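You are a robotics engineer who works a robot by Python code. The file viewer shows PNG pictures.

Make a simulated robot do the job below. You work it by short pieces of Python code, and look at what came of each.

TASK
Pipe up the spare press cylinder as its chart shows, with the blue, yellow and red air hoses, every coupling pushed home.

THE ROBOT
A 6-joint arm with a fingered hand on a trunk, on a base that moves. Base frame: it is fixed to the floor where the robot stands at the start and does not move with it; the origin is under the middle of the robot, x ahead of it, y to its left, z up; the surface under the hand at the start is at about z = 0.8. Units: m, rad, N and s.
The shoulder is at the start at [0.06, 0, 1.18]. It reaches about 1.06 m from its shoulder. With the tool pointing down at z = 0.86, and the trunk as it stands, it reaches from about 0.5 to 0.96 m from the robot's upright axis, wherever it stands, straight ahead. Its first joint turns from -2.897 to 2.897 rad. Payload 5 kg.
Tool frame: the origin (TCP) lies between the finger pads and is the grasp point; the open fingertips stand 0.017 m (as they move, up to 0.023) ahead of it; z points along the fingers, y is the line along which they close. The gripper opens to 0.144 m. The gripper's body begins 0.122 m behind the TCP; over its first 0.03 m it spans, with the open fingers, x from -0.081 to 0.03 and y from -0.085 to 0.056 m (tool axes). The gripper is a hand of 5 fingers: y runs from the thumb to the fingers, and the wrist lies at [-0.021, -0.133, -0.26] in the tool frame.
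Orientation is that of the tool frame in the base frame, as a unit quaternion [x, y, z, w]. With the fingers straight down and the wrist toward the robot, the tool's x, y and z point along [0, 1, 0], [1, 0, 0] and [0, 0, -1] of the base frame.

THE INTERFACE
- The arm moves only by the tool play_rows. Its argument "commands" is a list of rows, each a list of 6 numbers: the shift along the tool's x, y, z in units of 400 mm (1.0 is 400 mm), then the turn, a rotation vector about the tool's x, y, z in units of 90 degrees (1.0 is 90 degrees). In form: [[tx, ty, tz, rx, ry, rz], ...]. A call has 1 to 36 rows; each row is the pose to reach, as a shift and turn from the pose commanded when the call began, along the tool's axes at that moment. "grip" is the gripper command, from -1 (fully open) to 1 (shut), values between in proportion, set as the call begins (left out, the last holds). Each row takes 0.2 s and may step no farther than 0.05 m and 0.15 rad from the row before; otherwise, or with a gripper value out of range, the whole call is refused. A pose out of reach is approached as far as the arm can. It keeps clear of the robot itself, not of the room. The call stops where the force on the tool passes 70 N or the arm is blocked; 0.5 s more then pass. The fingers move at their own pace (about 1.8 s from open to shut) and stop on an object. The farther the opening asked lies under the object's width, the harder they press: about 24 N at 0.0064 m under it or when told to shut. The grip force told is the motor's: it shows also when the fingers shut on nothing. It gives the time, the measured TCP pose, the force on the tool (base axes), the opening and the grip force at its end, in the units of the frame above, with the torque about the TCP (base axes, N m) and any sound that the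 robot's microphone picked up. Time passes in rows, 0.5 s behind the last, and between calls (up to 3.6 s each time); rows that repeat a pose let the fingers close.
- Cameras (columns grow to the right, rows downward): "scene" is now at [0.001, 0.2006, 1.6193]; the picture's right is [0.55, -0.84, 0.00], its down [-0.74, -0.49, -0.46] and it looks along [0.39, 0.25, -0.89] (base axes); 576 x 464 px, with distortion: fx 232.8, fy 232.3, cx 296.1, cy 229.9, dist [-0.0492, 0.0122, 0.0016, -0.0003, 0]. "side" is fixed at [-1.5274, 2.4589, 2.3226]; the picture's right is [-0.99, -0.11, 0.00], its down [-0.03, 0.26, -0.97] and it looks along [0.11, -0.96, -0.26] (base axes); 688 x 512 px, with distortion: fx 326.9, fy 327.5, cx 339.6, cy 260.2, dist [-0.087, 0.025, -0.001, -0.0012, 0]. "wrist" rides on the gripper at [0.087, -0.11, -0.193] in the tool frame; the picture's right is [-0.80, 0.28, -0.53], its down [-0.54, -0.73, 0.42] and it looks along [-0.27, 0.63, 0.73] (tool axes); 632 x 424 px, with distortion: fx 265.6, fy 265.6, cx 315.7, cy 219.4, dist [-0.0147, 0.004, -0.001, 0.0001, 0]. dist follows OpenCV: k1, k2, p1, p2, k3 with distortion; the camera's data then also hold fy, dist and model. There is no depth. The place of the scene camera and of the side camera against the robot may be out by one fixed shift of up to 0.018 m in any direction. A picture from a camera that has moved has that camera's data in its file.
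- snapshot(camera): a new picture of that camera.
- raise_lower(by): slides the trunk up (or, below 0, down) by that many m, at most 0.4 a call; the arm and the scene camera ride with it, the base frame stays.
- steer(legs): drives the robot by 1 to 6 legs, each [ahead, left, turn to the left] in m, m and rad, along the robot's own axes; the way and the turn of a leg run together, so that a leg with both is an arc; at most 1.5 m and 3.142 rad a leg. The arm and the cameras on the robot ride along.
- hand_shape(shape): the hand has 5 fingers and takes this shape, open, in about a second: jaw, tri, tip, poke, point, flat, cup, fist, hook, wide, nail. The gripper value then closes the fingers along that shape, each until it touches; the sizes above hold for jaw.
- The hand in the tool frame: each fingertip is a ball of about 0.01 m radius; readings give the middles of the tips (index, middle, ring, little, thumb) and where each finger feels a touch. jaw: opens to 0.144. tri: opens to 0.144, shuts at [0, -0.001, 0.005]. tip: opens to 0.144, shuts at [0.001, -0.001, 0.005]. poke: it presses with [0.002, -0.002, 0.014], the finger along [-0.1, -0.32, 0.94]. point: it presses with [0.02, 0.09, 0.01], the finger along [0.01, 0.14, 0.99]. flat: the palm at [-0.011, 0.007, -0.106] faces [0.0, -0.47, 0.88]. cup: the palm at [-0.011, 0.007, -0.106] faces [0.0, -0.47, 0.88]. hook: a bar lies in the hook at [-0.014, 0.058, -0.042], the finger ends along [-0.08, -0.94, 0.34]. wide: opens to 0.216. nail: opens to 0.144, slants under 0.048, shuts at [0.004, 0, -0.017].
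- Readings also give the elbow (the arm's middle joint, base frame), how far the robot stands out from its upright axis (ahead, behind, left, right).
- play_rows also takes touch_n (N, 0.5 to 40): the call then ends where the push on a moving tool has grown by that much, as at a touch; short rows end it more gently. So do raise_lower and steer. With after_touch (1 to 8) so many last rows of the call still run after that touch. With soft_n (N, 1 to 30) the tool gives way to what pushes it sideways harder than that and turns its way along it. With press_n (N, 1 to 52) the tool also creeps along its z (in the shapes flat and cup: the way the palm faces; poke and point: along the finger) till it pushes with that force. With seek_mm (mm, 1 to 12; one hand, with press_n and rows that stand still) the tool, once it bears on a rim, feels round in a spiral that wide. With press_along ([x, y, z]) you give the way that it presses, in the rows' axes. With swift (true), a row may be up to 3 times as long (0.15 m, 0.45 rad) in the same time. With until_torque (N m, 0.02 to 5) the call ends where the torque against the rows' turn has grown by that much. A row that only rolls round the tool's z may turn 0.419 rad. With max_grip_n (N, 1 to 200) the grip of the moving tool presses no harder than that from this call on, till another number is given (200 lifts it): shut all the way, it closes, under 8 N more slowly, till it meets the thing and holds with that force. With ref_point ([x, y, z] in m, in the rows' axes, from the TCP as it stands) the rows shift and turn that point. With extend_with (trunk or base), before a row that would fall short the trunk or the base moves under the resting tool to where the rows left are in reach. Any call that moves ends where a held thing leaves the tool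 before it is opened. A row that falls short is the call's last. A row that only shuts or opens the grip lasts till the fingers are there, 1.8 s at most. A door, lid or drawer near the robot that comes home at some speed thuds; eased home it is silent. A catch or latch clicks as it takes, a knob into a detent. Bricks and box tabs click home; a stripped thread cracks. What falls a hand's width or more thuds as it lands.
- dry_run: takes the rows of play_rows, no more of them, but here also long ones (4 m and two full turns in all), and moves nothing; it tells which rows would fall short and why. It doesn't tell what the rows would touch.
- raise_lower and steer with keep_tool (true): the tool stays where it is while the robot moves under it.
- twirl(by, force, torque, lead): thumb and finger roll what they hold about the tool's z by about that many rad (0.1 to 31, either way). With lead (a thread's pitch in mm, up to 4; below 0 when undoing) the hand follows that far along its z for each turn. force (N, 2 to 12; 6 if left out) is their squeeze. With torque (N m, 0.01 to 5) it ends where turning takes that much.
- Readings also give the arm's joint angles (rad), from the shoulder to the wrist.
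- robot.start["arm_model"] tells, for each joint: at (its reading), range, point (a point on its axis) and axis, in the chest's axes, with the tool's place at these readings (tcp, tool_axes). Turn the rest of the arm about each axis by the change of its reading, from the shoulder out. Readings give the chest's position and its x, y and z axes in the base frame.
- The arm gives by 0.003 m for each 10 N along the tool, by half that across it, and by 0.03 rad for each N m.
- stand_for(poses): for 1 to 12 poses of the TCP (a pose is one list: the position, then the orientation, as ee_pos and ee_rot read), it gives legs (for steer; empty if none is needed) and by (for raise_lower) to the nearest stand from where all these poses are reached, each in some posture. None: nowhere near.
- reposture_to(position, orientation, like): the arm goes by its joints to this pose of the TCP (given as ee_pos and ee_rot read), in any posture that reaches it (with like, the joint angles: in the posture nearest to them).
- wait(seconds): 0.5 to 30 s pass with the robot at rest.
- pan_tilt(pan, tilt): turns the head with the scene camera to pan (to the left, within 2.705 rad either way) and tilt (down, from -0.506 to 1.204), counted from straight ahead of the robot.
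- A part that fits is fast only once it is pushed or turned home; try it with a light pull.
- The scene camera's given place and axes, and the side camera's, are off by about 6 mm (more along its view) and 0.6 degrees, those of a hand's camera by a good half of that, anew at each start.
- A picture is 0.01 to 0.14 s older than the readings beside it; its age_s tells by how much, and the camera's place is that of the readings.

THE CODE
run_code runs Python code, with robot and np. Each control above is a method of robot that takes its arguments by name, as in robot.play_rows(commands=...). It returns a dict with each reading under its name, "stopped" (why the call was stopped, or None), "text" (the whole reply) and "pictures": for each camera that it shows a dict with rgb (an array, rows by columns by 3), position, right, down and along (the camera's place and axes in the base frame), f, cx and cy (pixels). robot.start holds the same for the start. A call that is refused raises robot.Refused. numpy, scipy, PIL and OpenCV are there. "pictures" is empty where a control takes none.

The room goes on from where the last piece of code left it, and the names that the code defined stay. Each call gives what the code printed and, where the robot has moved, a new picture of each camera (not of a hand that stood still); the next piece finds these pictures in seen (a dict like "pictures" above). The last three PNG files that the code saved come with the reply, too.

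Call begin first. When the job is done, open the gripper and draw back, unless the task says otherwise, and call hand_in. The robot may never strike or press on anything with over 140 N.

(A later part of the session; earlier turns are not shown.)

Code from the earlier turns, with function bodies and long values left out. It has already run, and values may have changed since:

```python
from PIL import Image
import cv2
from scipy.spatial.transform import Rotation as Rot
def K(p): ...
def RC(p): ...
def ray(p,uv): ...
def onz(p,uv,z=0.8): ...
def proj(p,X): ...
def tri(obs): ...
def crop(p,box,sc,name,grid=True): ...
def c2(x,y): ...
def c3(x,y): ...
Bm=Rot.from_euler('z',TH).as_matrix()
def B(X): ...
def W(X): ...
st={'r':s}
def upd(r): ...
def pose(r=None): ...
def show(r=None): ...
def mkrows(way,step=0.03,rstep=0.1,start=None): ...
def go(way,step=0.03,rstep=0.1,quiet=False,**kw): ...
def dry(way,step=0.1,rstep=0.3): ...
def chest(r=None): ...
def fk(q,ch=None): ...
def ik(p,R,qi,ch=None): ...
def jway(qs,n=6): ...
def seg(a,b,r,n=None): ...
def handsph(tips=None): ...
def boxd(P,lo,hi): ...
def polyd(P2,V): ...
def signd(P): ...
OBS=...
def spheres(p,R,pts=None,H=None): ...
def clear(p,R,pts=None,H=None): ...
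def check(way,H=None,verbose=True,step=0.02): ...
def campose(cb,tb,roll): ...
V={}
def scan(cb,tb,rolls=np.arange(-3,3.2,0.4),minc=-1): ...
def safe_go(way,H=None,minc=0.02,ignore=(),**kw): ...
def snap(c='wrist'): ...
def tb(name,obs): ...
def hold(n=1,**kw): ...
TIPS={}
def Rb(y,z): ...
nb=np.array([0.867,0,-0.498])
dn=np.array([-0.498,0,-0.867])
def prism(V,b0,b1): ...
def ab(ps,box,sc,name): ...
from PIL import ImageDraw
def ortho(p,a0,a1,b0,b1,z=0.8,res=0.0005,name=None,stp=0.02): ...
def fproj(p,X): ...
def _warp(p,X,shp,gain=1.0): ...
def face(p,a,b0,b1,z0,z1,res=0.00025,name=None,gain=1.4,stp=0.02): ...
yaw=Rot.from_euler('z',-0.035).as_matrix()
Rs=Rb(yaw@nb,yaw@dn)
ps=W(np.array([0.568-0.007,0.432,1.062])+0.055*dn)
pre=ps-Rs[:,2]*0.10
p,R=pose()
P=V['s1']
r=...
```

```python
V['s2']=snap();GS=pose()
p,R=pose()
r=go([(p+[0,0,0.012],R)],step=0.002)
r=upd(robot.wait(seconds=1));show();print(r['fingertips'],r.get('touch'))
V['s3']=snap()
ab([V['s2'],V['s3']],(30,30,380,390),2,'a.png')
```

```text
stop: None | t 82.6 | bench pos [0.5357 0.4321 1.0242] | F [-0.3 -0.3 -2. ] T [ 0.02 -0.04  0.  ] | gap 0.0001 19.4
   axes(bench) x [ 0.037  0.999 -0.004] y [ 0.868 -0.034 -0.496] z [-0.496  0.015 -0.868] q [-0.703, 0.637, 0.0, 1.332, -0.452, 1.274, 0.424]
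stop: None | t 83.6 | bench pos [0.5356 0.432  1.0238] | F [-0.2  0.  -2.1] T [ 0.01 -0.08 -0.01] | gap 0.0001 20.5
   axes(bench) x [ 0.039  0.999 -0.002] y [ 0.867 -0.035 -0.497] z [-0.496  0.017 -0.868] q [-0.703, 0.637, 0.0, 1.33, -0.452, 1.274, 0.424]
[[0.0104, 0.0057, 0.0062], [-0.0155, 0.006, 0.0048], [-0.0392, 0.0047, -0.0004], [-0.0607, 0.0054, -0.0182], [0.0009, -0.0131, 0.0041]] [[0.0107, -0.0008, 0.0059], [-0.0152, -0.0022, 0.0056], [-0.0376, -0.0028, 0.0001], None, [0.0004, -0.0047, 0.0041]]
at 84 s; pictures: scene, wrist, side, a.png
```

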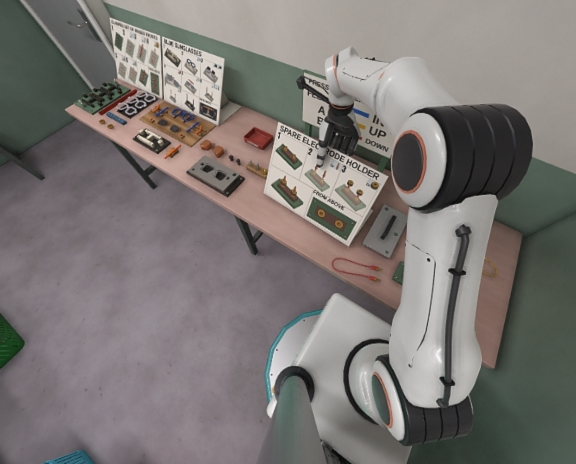

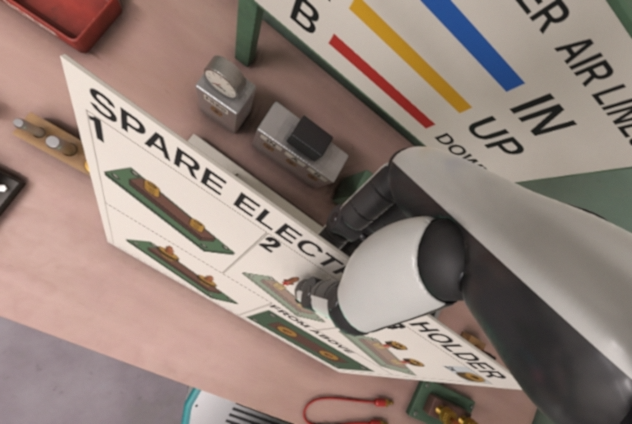

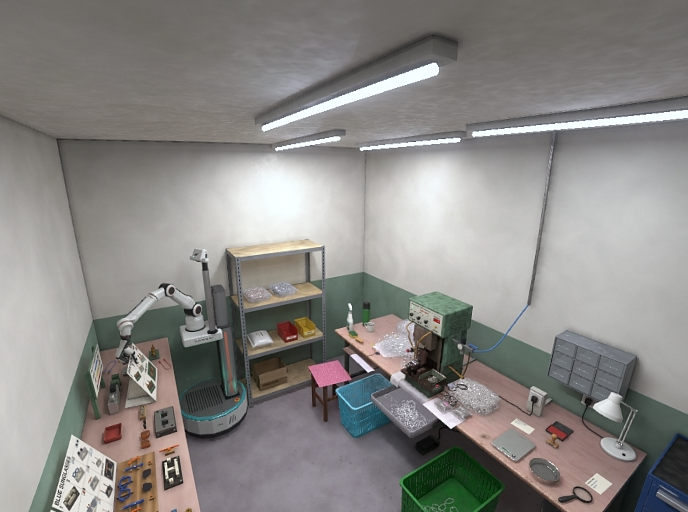

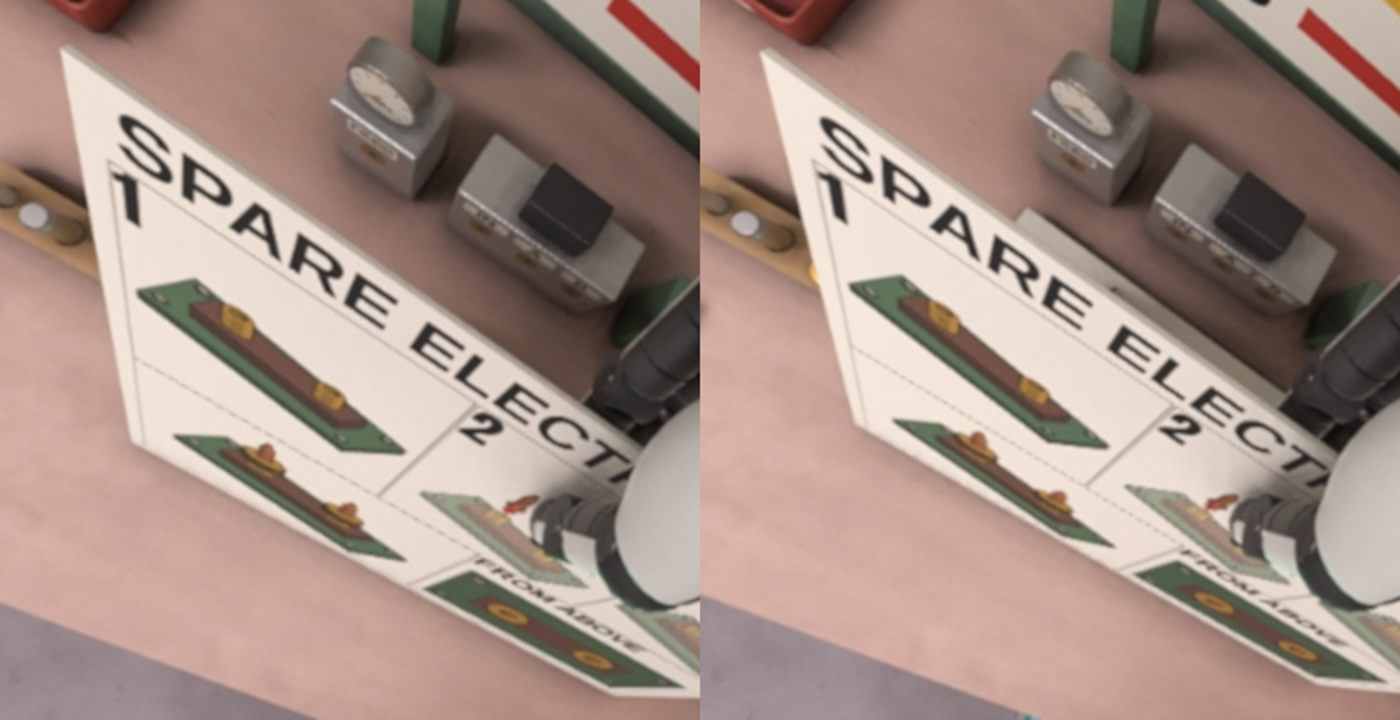

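```python
p,R=pose()
r=go([(p+W([-0.015,0,0.014]),R),(p+W([-0.05,0.012,0.022]),R)],step=0.003,touch_n=4)
r=upd(robot.wait(seconds=1));show();print(r['fingertips'],r.get('touch'))
V['s4']=snap()
crop(snap('side'),(70,310,200,450),7,'a.png')
```

```text
stop: None | t 87.9 | bench pos [0.4857 0.4437 1.0482] | F [-0.3  0.4 -3. ] T [ 0.04 -0.08  0.03] | gap 0.0001 20.0
   axes(bench) x [ 0.039  0.999 -0.002] y [ 0.869 -0.035 -0.493] z [-0.493  0.017 -0.87 ] q [-0.77, 0.534, 0.0, 1.438, -0.461, 1.278, 0.494]
stop: None | t 88.9 | bench pos [0.4859 0.4437 1.0482] | F [-0.7 -0.4 -2.6] T [ 0.02 -0.1   0.01] | gap 0.0001 20.2
   axes(bench) x [ 0.037  0.999 -0.004] y [ 0.867 -0.034 -0.498] z [-0.497  0.014 -0.867] q [-0.77, 0.534, 0.0, 1.436, -0.461, 1.278, 0.492]
[[0.0087, 0.0051, 0.0057], [-0.0154, 0.0053, 0.0062], [-0.0392, 0.0047, -0.0004], [-0.0607, 0.0054, -0.0182], [0.0008, -0.0132, 0.0054]] [[0.0096, -0.0018, 0.0078], [-0.0151, -0.0017, 0.0055], [-0.038, -0.0032, -0.0002], None, [-0.0003, -0.0048, 0.0041]]
at 89 s; pictures: scene, wrist, side, a.png
```

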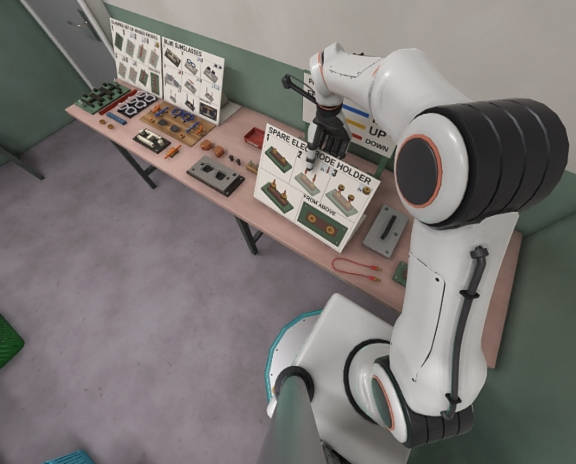

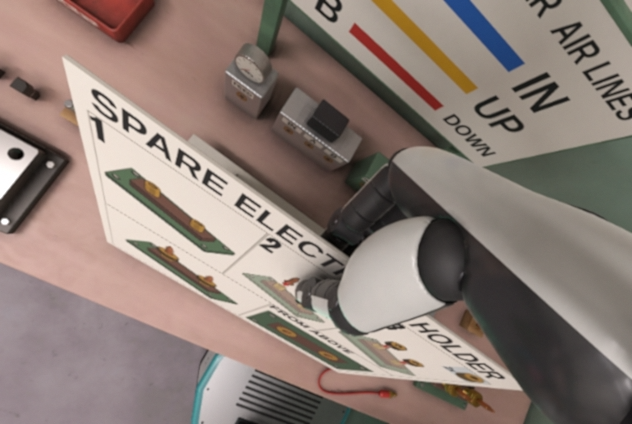

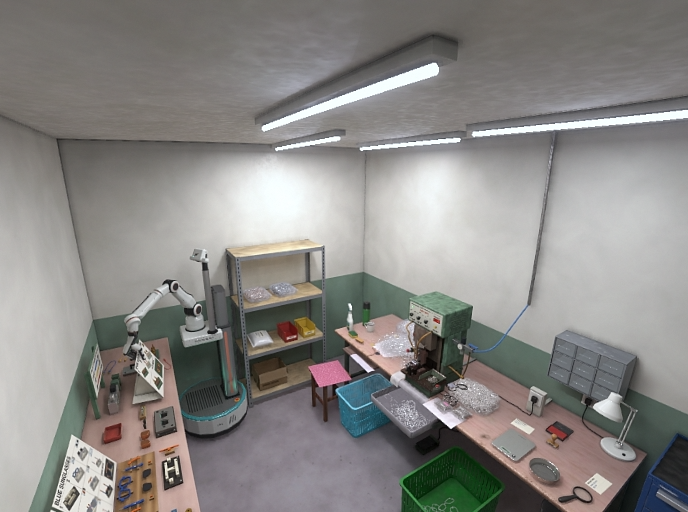

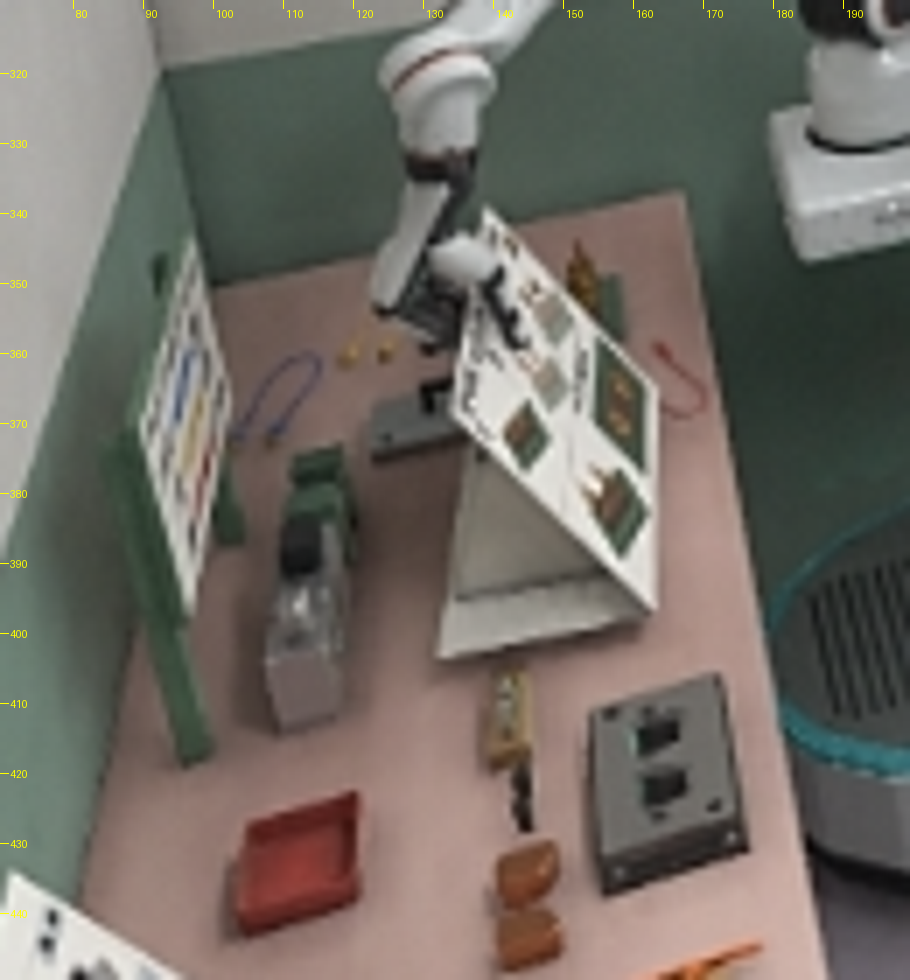

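```python
p,R=pose()
def rotb(axis,ang): return Rot.from_rotvec(W(np.array(axis,float))*ang).as_matrix()
R1_=rotb([0,0,1],0.05)@R
R2_=rotb([0,1,0],0.07)@R1_
way=[(W([0.40,0.45,1.048]),R1_),(W([0.396,0.482,1.04]),R2_)]
print(dry(way)['text'][:100])
r=go(way,step=0.005,rstep=0.01,touch_n=4)
V['s5']=snap();crop(snap('side'),(70,310,200,450),7,'a.png')
```

```text
every row is in reach
fingertips at the last pose, as now bent (base frame): [[0.014, 0.63, 1.031], 
stop: None | t 94.3 | bench pos [0.3948 0.4824 1.0372] | F [ 0.7 -0.4 -3. ] T [ 0.04 -0.11 -0.01] | gap 0.0001 20.1
   axes(bench) x [-0.015  1.    -0.004] y [ 0.83   0.011 -0.557] z [-0.557 -0.012 -0.83 ] q [-0.901, 0.497, 0.0, 1.522, -0.407, 1.279, 0.546]
at 94 s; pictures: scene, wrist, side, a.png
```

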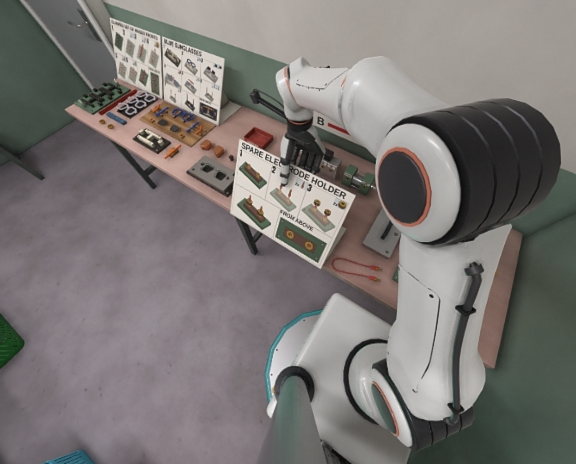

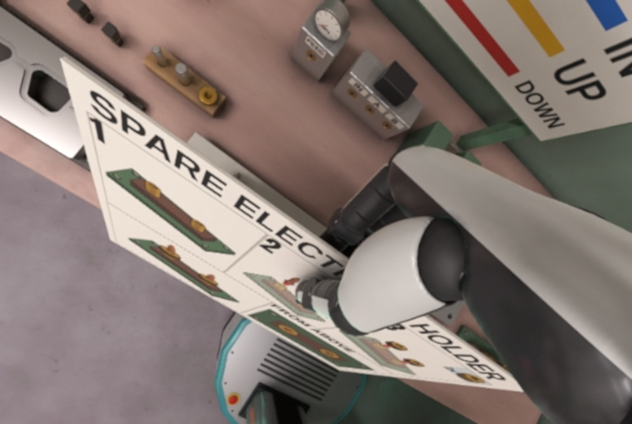

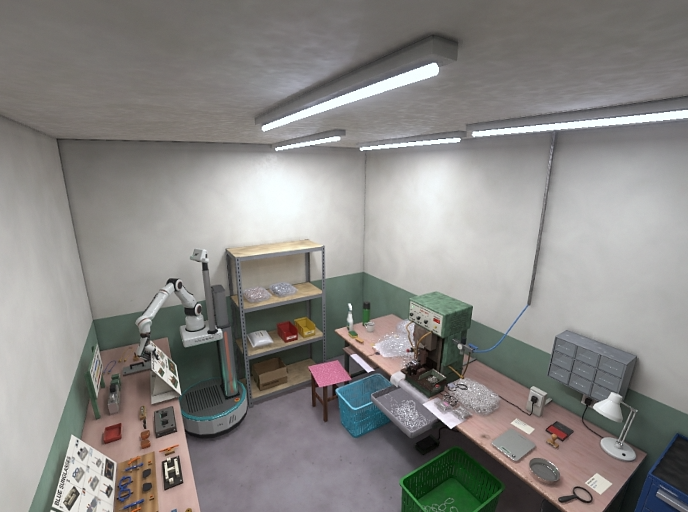

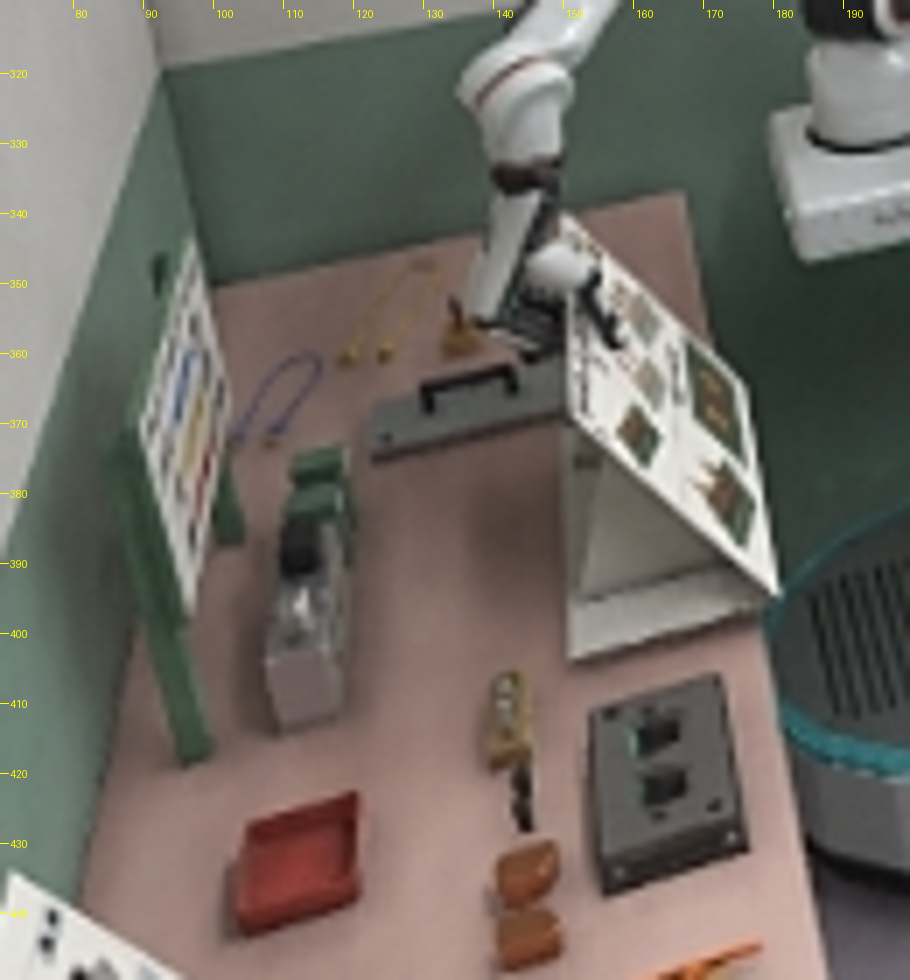

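```python
p,R=pose()
r=go([(p+W([0.003,0,-0.027]),R)],step=0.0015,touch_n=4)
r=upd(robot.wait(seconds=1));show()
if r['wrist_force'][2]>-0.8:
    hold(6,grip=0.75);show();print(st['r']['fingertips'],st['r'].get('touch'))
crop(snap('side'),(70,310,200,450),7,'a.png')
```

```text
stop: None | t 98.4 | bench pos [0.398  0.4826 1.0125] | F [ 0.4 -1.7  1.1] T [ 0.07 -0.06  0.02] | gap 0.0001 20.3
   axes(bench) x [-0.015  1.    -0.001] y [ 0.831  0.012 -0.556] z [-0.556 -0.009 -0.831] q [-0.894, 0.527, 0.0, 1.541, -0.384, 1.216, 0.564]
stop: None | t 99.4 | bench pos [0.398  0.4827 1.0125] | F [ 0.8 -1.5  0. ] T [ 0.09 -0.05 -0.01] | gap 0.0001 20.4
   axes(bench) x [-0.015  1.    -0.001] y [ 0.831  0.012 -0.556] z [-0.556 -0.009 -0.831] q [-0.895, 0.529, 0.0, 1.539, -0.384, 1.218, 0.564]
stop: None | t 101.6 | bench pos [0.3985 0.4826 1.0111] | F [-1.2  0.6 -0.8] T [0.04 0.02 0.02] | gap 0.0183 0.0
   axes(bench) x [-0.015  1.    -0.002] y [ 0.83   0.011 -0.558] z [-0.558 -0.01  -0.83 ] q [-0.895, 0.531, 0.0, 1.539, -0.386, 1.218, 0.564]
[[0.0089, 0.0197, 0.0059], [-0.0159, 0.019, 0.0059], [-0.039, 0.019, -0.0005], [-0.0614, 0.0221, -0.0183], [-0.0008, -0.0208, 0.0032]] None
at 102 s; pictures: scene, wrist, side, a.png
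```

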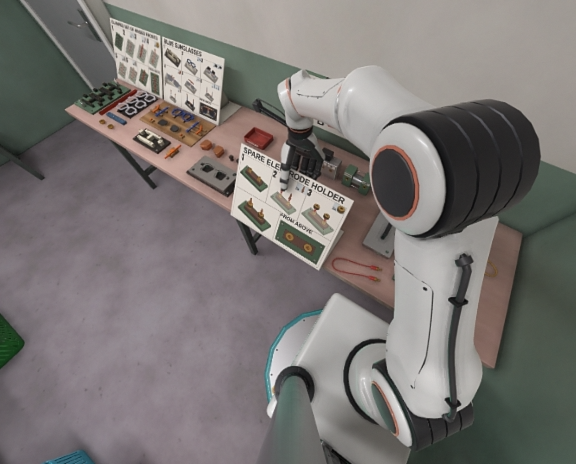

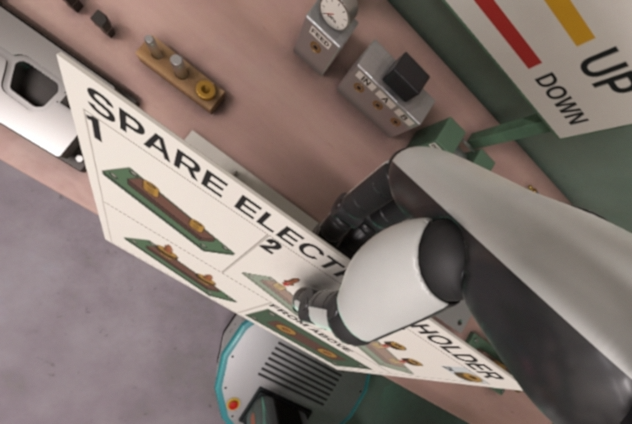

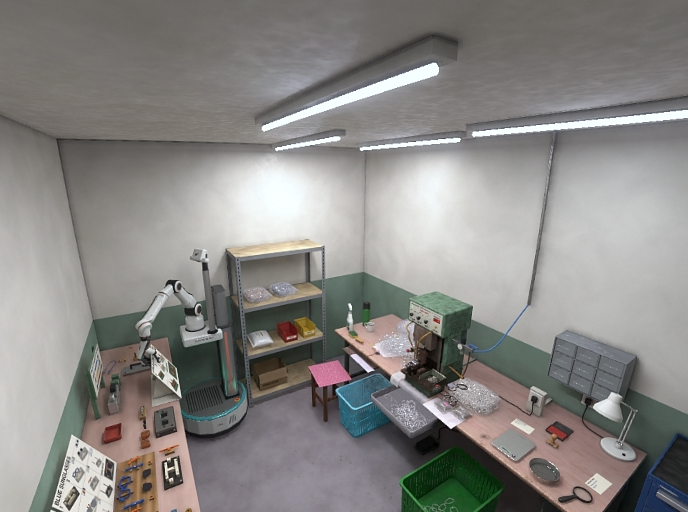

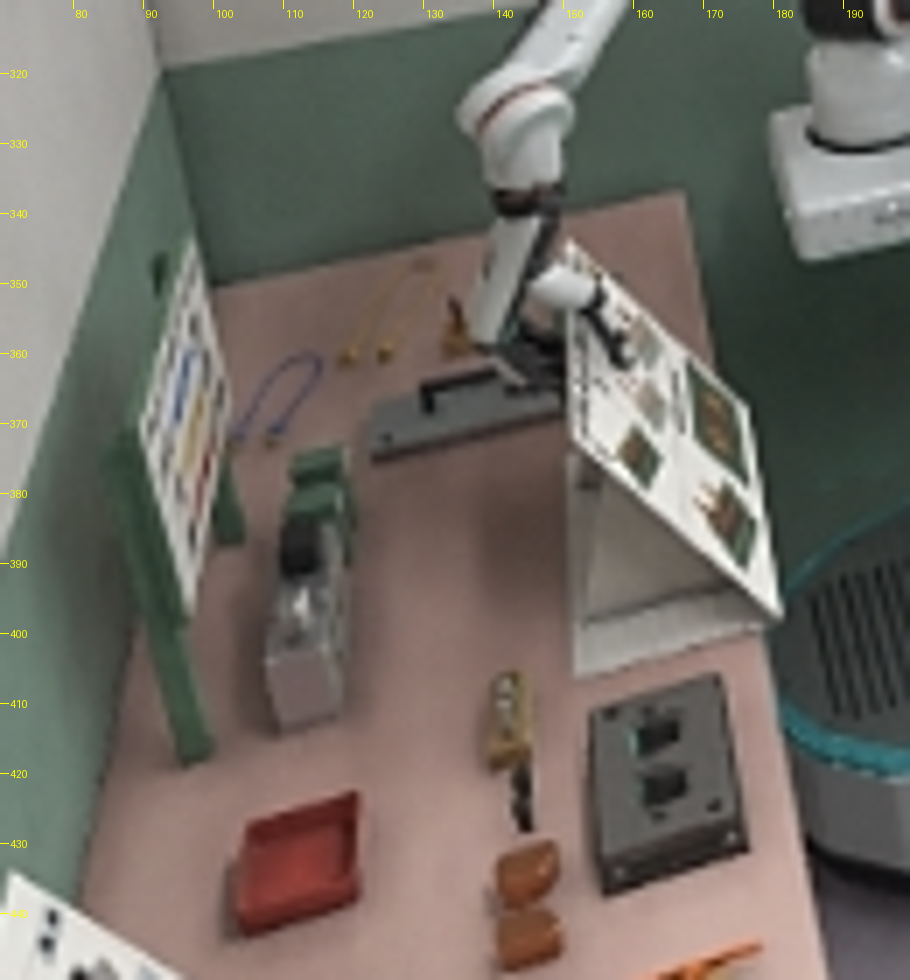

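```python
PARK=pose();V['s6']=snap()
hold(5,grip=0.1)
p,R=pose()
go([(p-W(dn)*0.10,R)],step=0.015,touch_n=4)
P=snap();V['s7']=P
def setsign(da,db):
    sh=lambda V_:[(a+da,z) for a,z in V_]
    OBS['sign']=prism(sh([(0.413,0.8),(0.423,0.8),(0.573,1.06),(0.564,1.066)]),0.215+db,0.642+db)
    OBS['ribR']=prism(sh([(0.42,0.8),(0.601,0.8),(0.56,1.04)]),0.295+db,0.305+db)
    OBS['ribL']=prism(sh([(0.42,0.8),(0.601,0.8),(0.56,1.04)]),0.55+db,0.56+db)
    OBS['foot']=lambda P:boxd(P,(0.415+da,0.215+db,0.79),(0.612+da,0.642+db,0.805))
setsign(-0.145,0.044)
ortho(P,0.24,0.8,0.2,0.85,0.803,0.0006,'a.png',0.04)
face(V['s6'],0.665,0.38,0.65,0.79,0.94,0.00025,'b.png',gain=1.2)
```

```text
stop: None | t 108.1 | bench pos [0.4478 0.4819 1.1001] | F [-0.8  0.8  0. ] T [-0.03 -0.04  0.01] | gap 0.0638 0.1
   axes(bench) x [-0.015  1.    -0.002] y [ 0.83   0.011 -0.558] z [-0.558 -0.01  -0.83 ] q [-0.833, 0.546, 0.0, 1.292, -0.48, 1.504, 0.387]
at 108 s; pictures: scene, wrist, side, a.png, b.png
```

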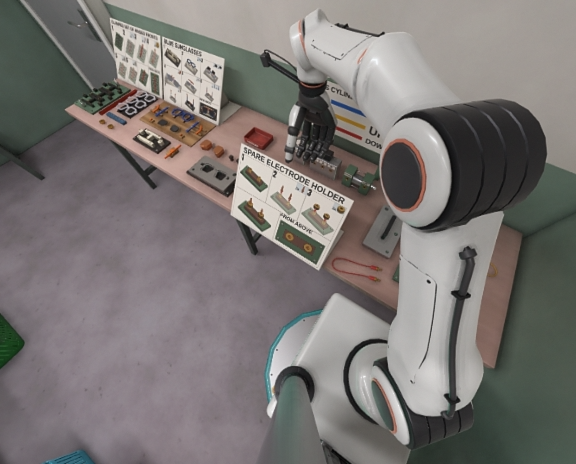

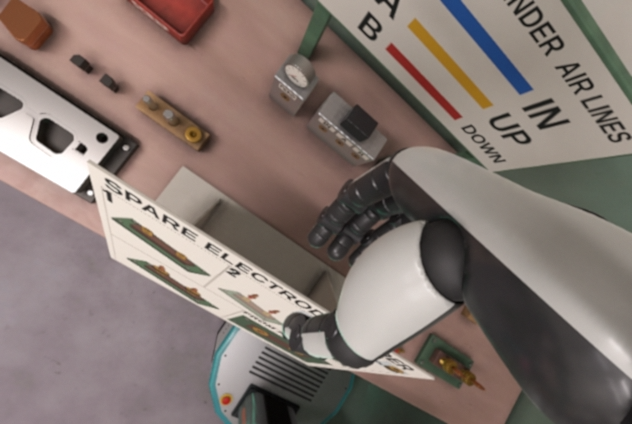

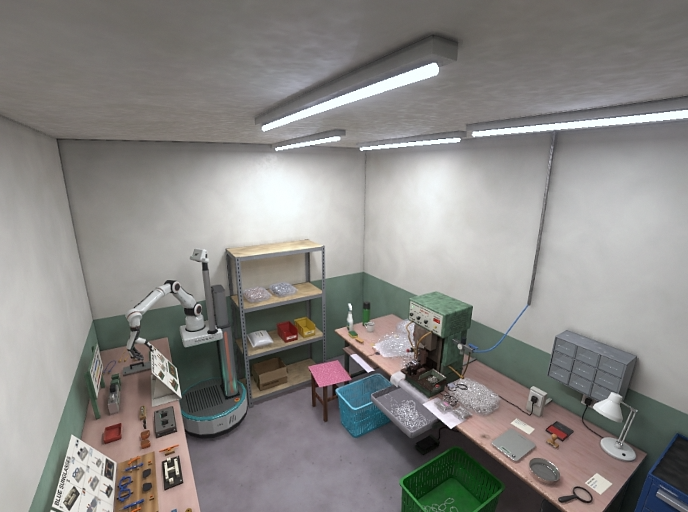

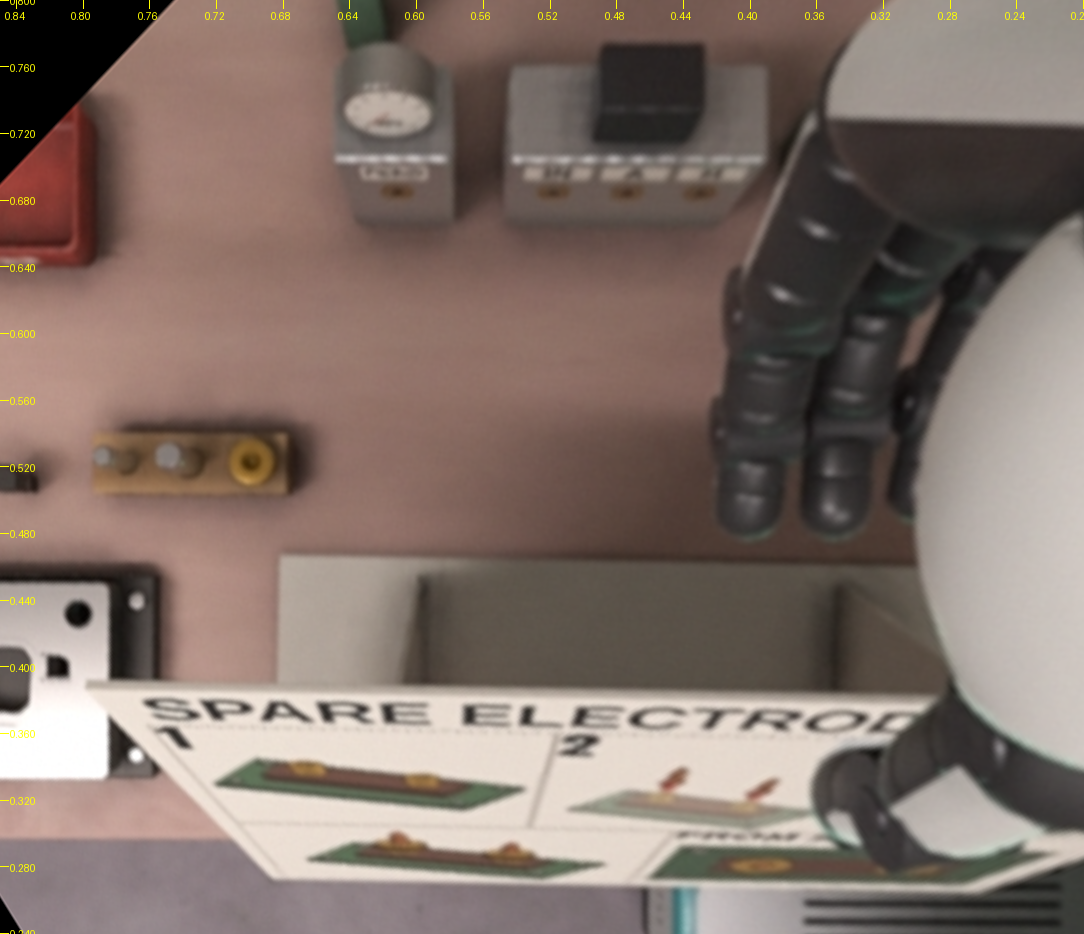

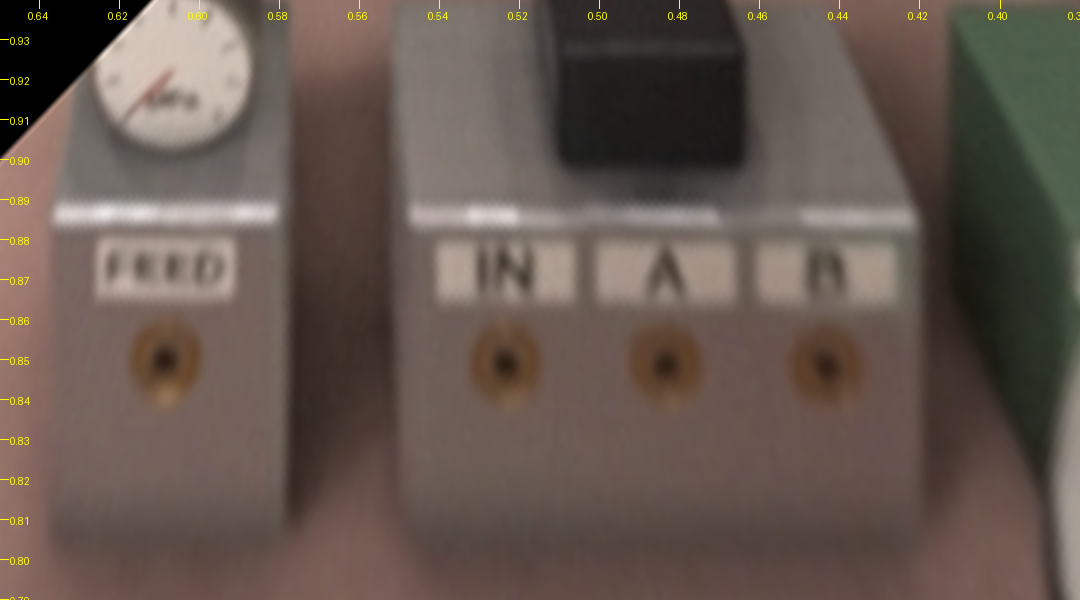

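```python
def Rplug(head,phi=0.0,roll=0.0):
    # plug heading (rad from +a toward +b), tool tilted so the fingers point forward by phi, rolled about the plug axis
    d=np.array([np.cos(head),np.sin(head),0]);z=np.sin(phi)*d+np.array([0,0,-np.cos(phi)]);x=np.cos(phi)*d+np.array([0,0,np.sin(phi)])
    M=np.array([x,np.cross(z,x),z]).T
    return Bm@Rot.from_rotvec(d*roll).as_matrix()@M
HT=handsph(TIPS['tip',0.6])
def tryp(pb,R,ch=None,qi=None,H=None):
    best=None
    for qi in ([qi] if qi is not None else [[0,.5,0,1.5,0,1,0],[0,.5,0,1.5,-.7,1.2,2],[0,.5,0,1.5,.7,1.2,-2],[0,.8,0,1.0,0,2,2.9],[0,.8,0,1.0,0,2,-2.9]]):
        q,e=ik(W(pb),R,np.array(qi,float),ch)
        if best is None or e<best[1]-1e-4: best=(q,e)
    q,e=best;c=clear(W(pb),R,fk(q,ch)[2],HT if H is None else H)
    print(np.round(pb,3),'e',round(e,3),q.round(2),{k:round(v,3) for k,v in sorted(c.items(),key=lambda kv:kv[1])[:4]})
ch=(W([0.0,0.38,1.18]),Bm)
for phi in (0.1,0.26):
    print('phi',phi)
    for b in (0.608,0.443,0.285): tryp([0.61,b,0.855],Rplug(0,phi),ch)
    tryp([0.797,0.058,0.813],Rplug(1.45,phi),ch);tryp([0.757,0.065,0.813],Rplug(1.42,phi),ch)
    tryp([0.687,-0.085,0.813],Rplug(1.42,phi),ch);tryp([0.385,0.10,0.813],Rplug(-1.35,phi),ch)
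r=upd(robot.steer(legs=[[0,0.38,0]],keep_tool=True));show();print(r['robot x, y, heading'],B(r['chest position']))
```

```text
phi 0.1
[0.61  0.608 0.855] e 0.0 [-0.63  0.89  0.    1.46 -1.02  1.44  2.16] {'bench': 0.038, 'units': 0.039, 'gauge': 0.045, 'knob': 0.06}
[0.61  0.443 0.855] e 0.0 [-0.38  0.73  0.    1.78 -1.1   1.16  2.23] {'bench': 0.038, 'units': 0.039, 'knob': 0.046, 'chart': 0.049}
[0.61  0.285 0.855] e 0.0 [-0.08  0.66  0.    1.91 -1.24  0.96  2.22] {'bench': 0.038, 'units': 0.041, 'chart': 0.049, 'plate': 0.067}
[0.797 0.058 0.813] e 0.0 [ 0.53  1.16  0.    1.04  0.62  0.54 -1.12] {'wall': -0.009, 'bench': -0.004, 'plate': 0.073, 'chart': 0.094}
[0.757 0.065 0.813] e 0.0 [ 0.55  1.05  0.    1.27  0.83  0.45 -1.29] {'bench': -0.004, 'wall': 0.031, 'plate': 0.041, 'handle': 0.082}
[ 0.687 -0.085  0.813] e 0.0 [ 0.79  1.16  0.    1.06  0.67  0.69 -1.42] {'bench': -0.004, 'block': 0.025, 'wall': 0.101, 'plate': 0.136}
[0.385 0.1   0.813] e 0.0 [ 0.43  0.73  0.    1.94 -0.86  1.22  2.59] {'bench': -0.004, 'plate': 0.013, 'handle': 0.046, 'sign': 0.052}
phi 0.26
[0.61  0.608 0.855] e 0.0 [-0.67  0.84  0.    1.59 -1.1   1.31  2.43] {'bench': 0.038, 'units': 0.041, 'wood': 0.055, 'sign': 0.055}
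[0.61  0.443 0.855] e 0.0 [-0.41  0.68  0.    1.9  -1.24  1.04  2.54] {'bench': 0.038, 'units': 0.041, 'sign': 0.048, 'knob': 0.055}
[0.61  0.285 0.855] e 0.0 [-0.09  0.62  0.    2.04 -1.44  0.84  2.58] {'bench': 0.038, 'units': 0.041, 'sign': 0.048, 'ribR': 0.066}
[0.797 0.058 0.813] e 0.0 [ 0.58  1.24  0.    0.92  0.66  0.74 -1.19] {'wall': -0.008, 'bench': -0.004, 'plate': 0.073, 'handle': 0.124}
[0.757 0.065 0.813] e 0.0 [ 0.6   1.11  0.    1.18  0.84  0.64 -1.34] {'bench': -0.004, 'wall': 0.032, 'plate': 0.04, 'handle': 0.085}
[ 0.687 -0.085  0.813] e 0.0 [ 0.83  1.26  0.    0.88  0.61  0.92 -1.4 ] {'bench': -0.004, 'block': 0.024, 'wall': 0.102, 'green': 0.134}
[0.385 0.1   0.813] e 0.0 [ 0.36  0.72  0.    2.   -0.96  1.16  2.85] {'bench': -0.004, 'plate': 0.013, 'sign': 0.02, 'handle': 0.048}
stop: None | t 116.2 | bench pos [0.4476 0.4823 1.0993] | F [ 0.4 -0.3  0.8] T [ 0.02 -0.01 -0.01] | gap 0.0638 0.1
   axes(bench) x [-0.014  1.     0.001] y [ 0.83   0.012 -0.557] z [-0.557 -0.007 -0.83 ] q [-0.188, 0.005, 0.0, 2.014, -0.356, 1.257, -0.173]
[-0.2302, 0.3016, 0.652] [0.001  0.3804 1.1798]
at 116 s; pictures: scene, wrist, side
```

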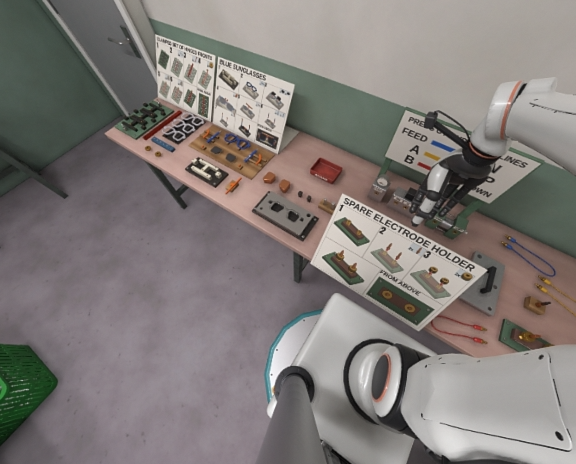

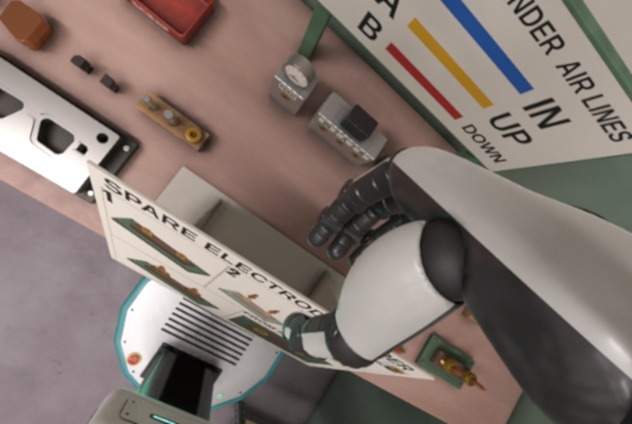

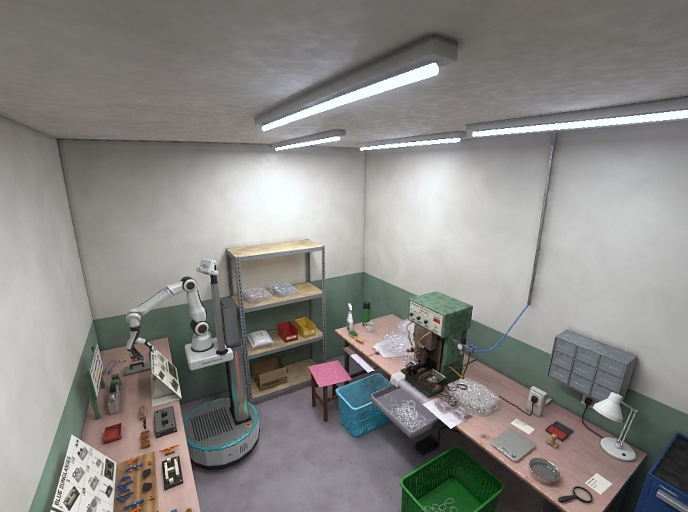

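```python
upd(robot.pan_tilt(pan=-0.3,tilt=0.85))
p,R=pose()
safe_go([(W([0.55,0.45,1.14]),Rplug(1.3,0.0))])
upd(robot.hand_shape(shape='tip'));hold(5,grip=0.6)
CAL={}
for n,(pb,h,ph) in dict(c1=([0.60,0.47,0.93],1.3,0.1),c2=([0.60,0.25,0.93],1.3,0.1),c3=([0.59,0.27,0.88],0.6,0.2),c4=([0.60,0.30,0.87],0,0.26),c5=([0.60,0.45,0.87],0,0.26),c6=([0.60,0.56,0.87],0,0.26)).items():
    r=safe_go([(W(pb),Rplug(h,ph))],minc=0.02)
    if r is None: break
    hold(2);CAL[n]=snap();CAL[n]['pose']=pose();CAL[n]['tips']=st['r']['fingertips']
ks=list(CAL)
Image.fromarray(np.concatenate([np.concatenate([CAL[k]['rgb'] for k in ks[i:i+2]],1) for i in range(0,len(ks)-1,2)],0)).save('a.png')
```

```text
min clear {'sign': 0.044, 'chart': 0.124, 'ribR': 0.114, 'ribL': 0.124} ikerr 0.0 q end [-0.25 -0.18  0.    2.18 -0.72  0.73  0.68]
stop: None | t 119.7 | bench pos [0.5503 0.4495 1.141 ] | F [ 0.2  0.7 -0.3] T [-0.03  0.01  0.  ] | gap 0.0638 0.0
   axes(bench) x [0.269 0.963 0.003] y [ 0.963 -0.269  0.001] z [ 0.001  0.003 -1.   ] q [-0.234, -0.185, 0.0, 2.182, -0.702, 0.723, 0.658]
min clear {'sign': 0.057, 'chart': 0.086, 'bench': 0.113, 'ribR': 0.116, 'ribL': 0.108, 'foot': 0.15, 'units': 0.045, 'knob': 0.033, 'gauge': 0.118} ikerr 0.0 q end [-0.21  0.31  0.    2.24 -1.78  0.24  2.1 ]
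stop: None | t 126.4 | bench pos [0.6003 0.4706 0.9286] | F [-0.2  0.2  0.9] T [0.01 0.   0.  ] | gap 0.0282 0.0
   axes(bench) x [0.264 0.96  0.096] y [ 0.964 -0.265 -0.004] z [ 0.021  0.094 -0.995] q [-0.202, 0.307, 0.0, 2.241, -1.773, 0.237, 2.093]
min clear {'sign': 0.057, 'chart': 0.085, 'legR': 0.1, 'bench': 0.112, 'ribR': 0.08, 'ribL': 0.113, 'foot': 0.149, 'units': 0.044, 'knob': 0.034, 'gauge': 0.135, 'plate': 0.108, 'handle': 0.111} ikerr 0.0199 q end [ 0.33  0.33  0.    2.2  -1.24 -0.14  1.32]
NOT MOVED would fall short: row 4, 5 (row 4: joint 4, 6 at its end (1 is at the shoulder); short by 0.047 m and 0.017 rad; another posture of the arm reaches the last pose; with extend_with the robot looks for a place from which the rows are in reach)
fingertips at the last pose, as now bent (base frame): [[0.344, 0.574, 0.923], [0.325, 0.544, 0.995], [0.329, 0.52, 1.003], [0.334, 0.504, 1.011], [0.298, 0.5
Traceback (most recent call last):
  File "code29", line 12, in <module>
    Image.fromarray(np.concatenate([np.concatenate([CAL[k]['rgb'] for k in ks[i:i+2]],1) for i in range(0,len(ks)-1,2)],0)).save('a.png')
                    ~~~~~~~~~~~~~~^^^^^^^^^^^^^^^^^^^^^^^^^^^^^^^^^^^^^^^^^^^^^^^^^^^^^^^^^^^^^^^^^^^^^^^^^^^^^^^^^^^^^^^^
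ValueError: need at least one array to concatenate
at 127 s; pictures: scene, wrist, side
```

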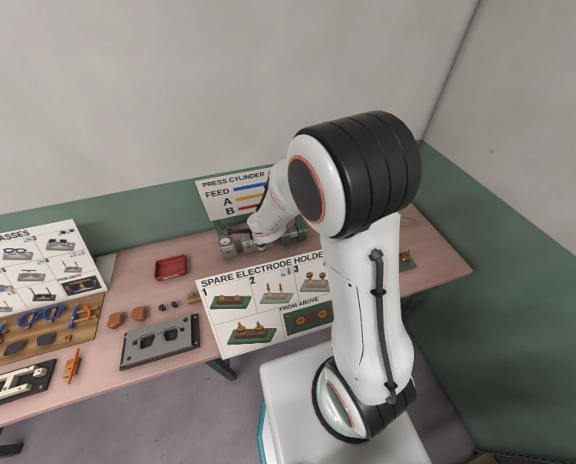

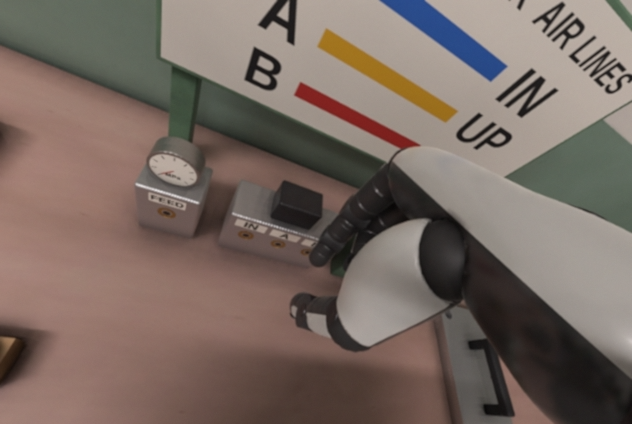

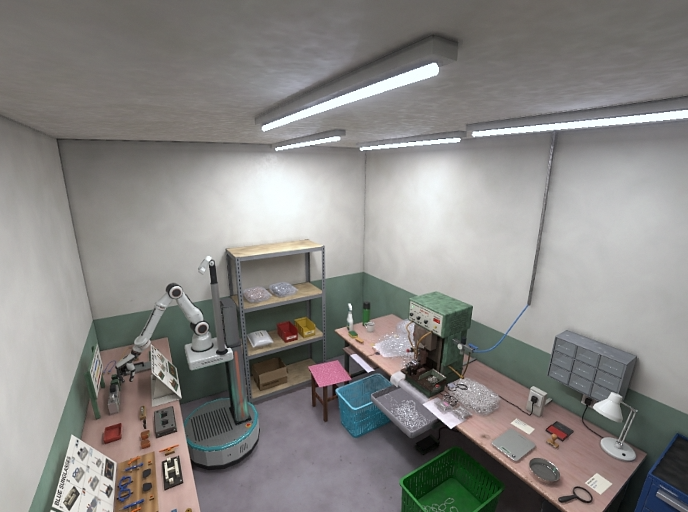

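```python
for n,(pb,h,ph) in dict(c2=([0.59,0.44,0.93],0.7,0.2),c3=([0.58,0.20,0.92],0.55,0.2),c4=([0.60,0.30,0.87],0,0.26),c5=([0.60,0.45,0.87],0,0.26),c6=([0.60,0.56,0.87],0,0.26)).items():
    r=safe_go([(W(pb),Rplug(h,ph))],minc=0.02)
    if r is None: break
    hold(2);CAL[n]=snap();CAL[n]['pose']=pose();CAL[n]['tips']=st['r']['fingertips']
ks=list(CAL)
Image.fromarray(np.concatenate([np.concatenate([CAL[k]['rgb'] for k in ks[i:i+2]],1) for i in range(0,len(ks)-1,2)],0)).save('a.png')
```

```text
min clear {'sign': 0.04, 'chart': 0.087, 'bench': 0.112, 'ribR': 0.085, 'ribL': 0.11, 'foot': 0.148, 'units': 0.045, 'knob': 0.033, 'gauge': 0.122} ikerr 0.0 q end [-0.3   0.32  0.    2.25 -1.52  0.61  2.29]
stop: None | t 128.7 | bench pos [0.5888 0.4402 0.9302] | F [ 0.3 -0.6  0. ] T [-0.03 -0.    0.01] | gap 0.0282 0.0
   axes(bench) x [0.75  0.628 0.205] y [ 0.643 -0.766 -0.007] z [ 0.152  0.137 -0.979] q [-0.286, 0.311, 0.0, 2.253, -1.51, 0.593, 2.285]
min clear {'sign': 0.031, 'chart': 0.117, 'legR': 0.137, 'bench': 0.103, 'ribR': 0.053, 'ribL': 0.132, 'foot': 0.139, 'units': 0.059, 'knob': 0.075, 'plate': 0.083, 'handle': 0.056} ikerr 0.0 q end [ 0.26  0.33  0.    2.26 -1.86  0.36  2.42]
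stop: None | t 131.9 | bench pos [0.5796 0.1986 0.9202] | F [-0.8 -0.8  0. ] T [-0.   -0.02  0.  ] | gap 0.0282 0.1
   axes(bench) x [0.836 0.512 0.199] y [ 0.521 -0.854  0.009] z [ 0.175  0.096 -0.98 ] q [0.26, 0.335, 0.0, 2.264, -1.885, 0.365, 2.44]
min clear {'sign': 0.028, 'chart': 0.092, 'bench': 0.054, 'ribR': 0.055, 'ribL': 0.148, 'foot': 0.107, 'units': 0.05, 'knob': 0.117, 'plate': 0.069, 'handle': 0.057} ikerr 0.0 q end [-0.13  0.56  0.    2.08 -1.41  0.86  2.56]
stop: None | t 134.2 | bench pos [0.5993 0.3012 0.8712] | F [ 0.6 -0.2 -0.8] T [0.02 0.01 0.03] | gap 0.0282 0.0
   axes(bench) x [ 0.967 -0.003  0.254] y [-0.003 -1.    -0.002] z [ 0.254  0.001 -0.967] q [-0.12, 0.562, 0.0, 2.072, -1.396, 0.86, 2.546]
min clear {'sign': 0.046, 'chart': 0.091, 'bench': 0.054, 'ribR': 0.06, 'ribL': 0.069, 'foot': 0.107, 'units': 0.05, 'knob': 0.062, 'gauge': 0.101, 'plate': 0.103, 'handle': 0.117} ikerr 0.0 q end [-0.43  0.63  0.    1.94 -1.22  1.06  2.53]
stop: None | t 136.8 | bench pos [0.6005 0.4486 0.8703] | F [0.3 0.5 0.2] T [ 0.03 -0.01 -0.02] | gap 0.0282 0.0
   axes(bench) x [0.966 0.004 0.257] y [ 0.006 -1.    -0.004] z [ 0.257  0.005 -0.966] q [-0.421, 0.63, 0.0, 1.948, -1.223, 1.045, 2.527]
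min clear {'sign': 0.046, 'chart': 0.091, 'legL': 0.148, 'bench': 0.052, 'ribR': 0.102, 'ribL': 0.058, 'foot': 0.107, 'units': 0.049, 'knob': 0.059, 'gauge': 0.064, 'wood': 0.079} ikerr 0.0 q end [-0.61  0.73  0.    1.75 -1.12  1.23  2.47]
stop: None | t 138.6 | bench pos [0.5973 0.5607 0.8713] | F [ 1.  -0.2 -0.2] T [ 0.02 -0.02  0.  ] | gap 0.0282 0.0
   axes(bench) x [ 0.967 -0.005  0.256] y [-0.006 -1.     0.005] z [ 0.256 -0.006 -0.967] q [-0.616, 0.731, 0.0, 1.751, -1.126, 1.239, 2.473]
at 139 s; pictures: scene, wrist, side, a.png
```

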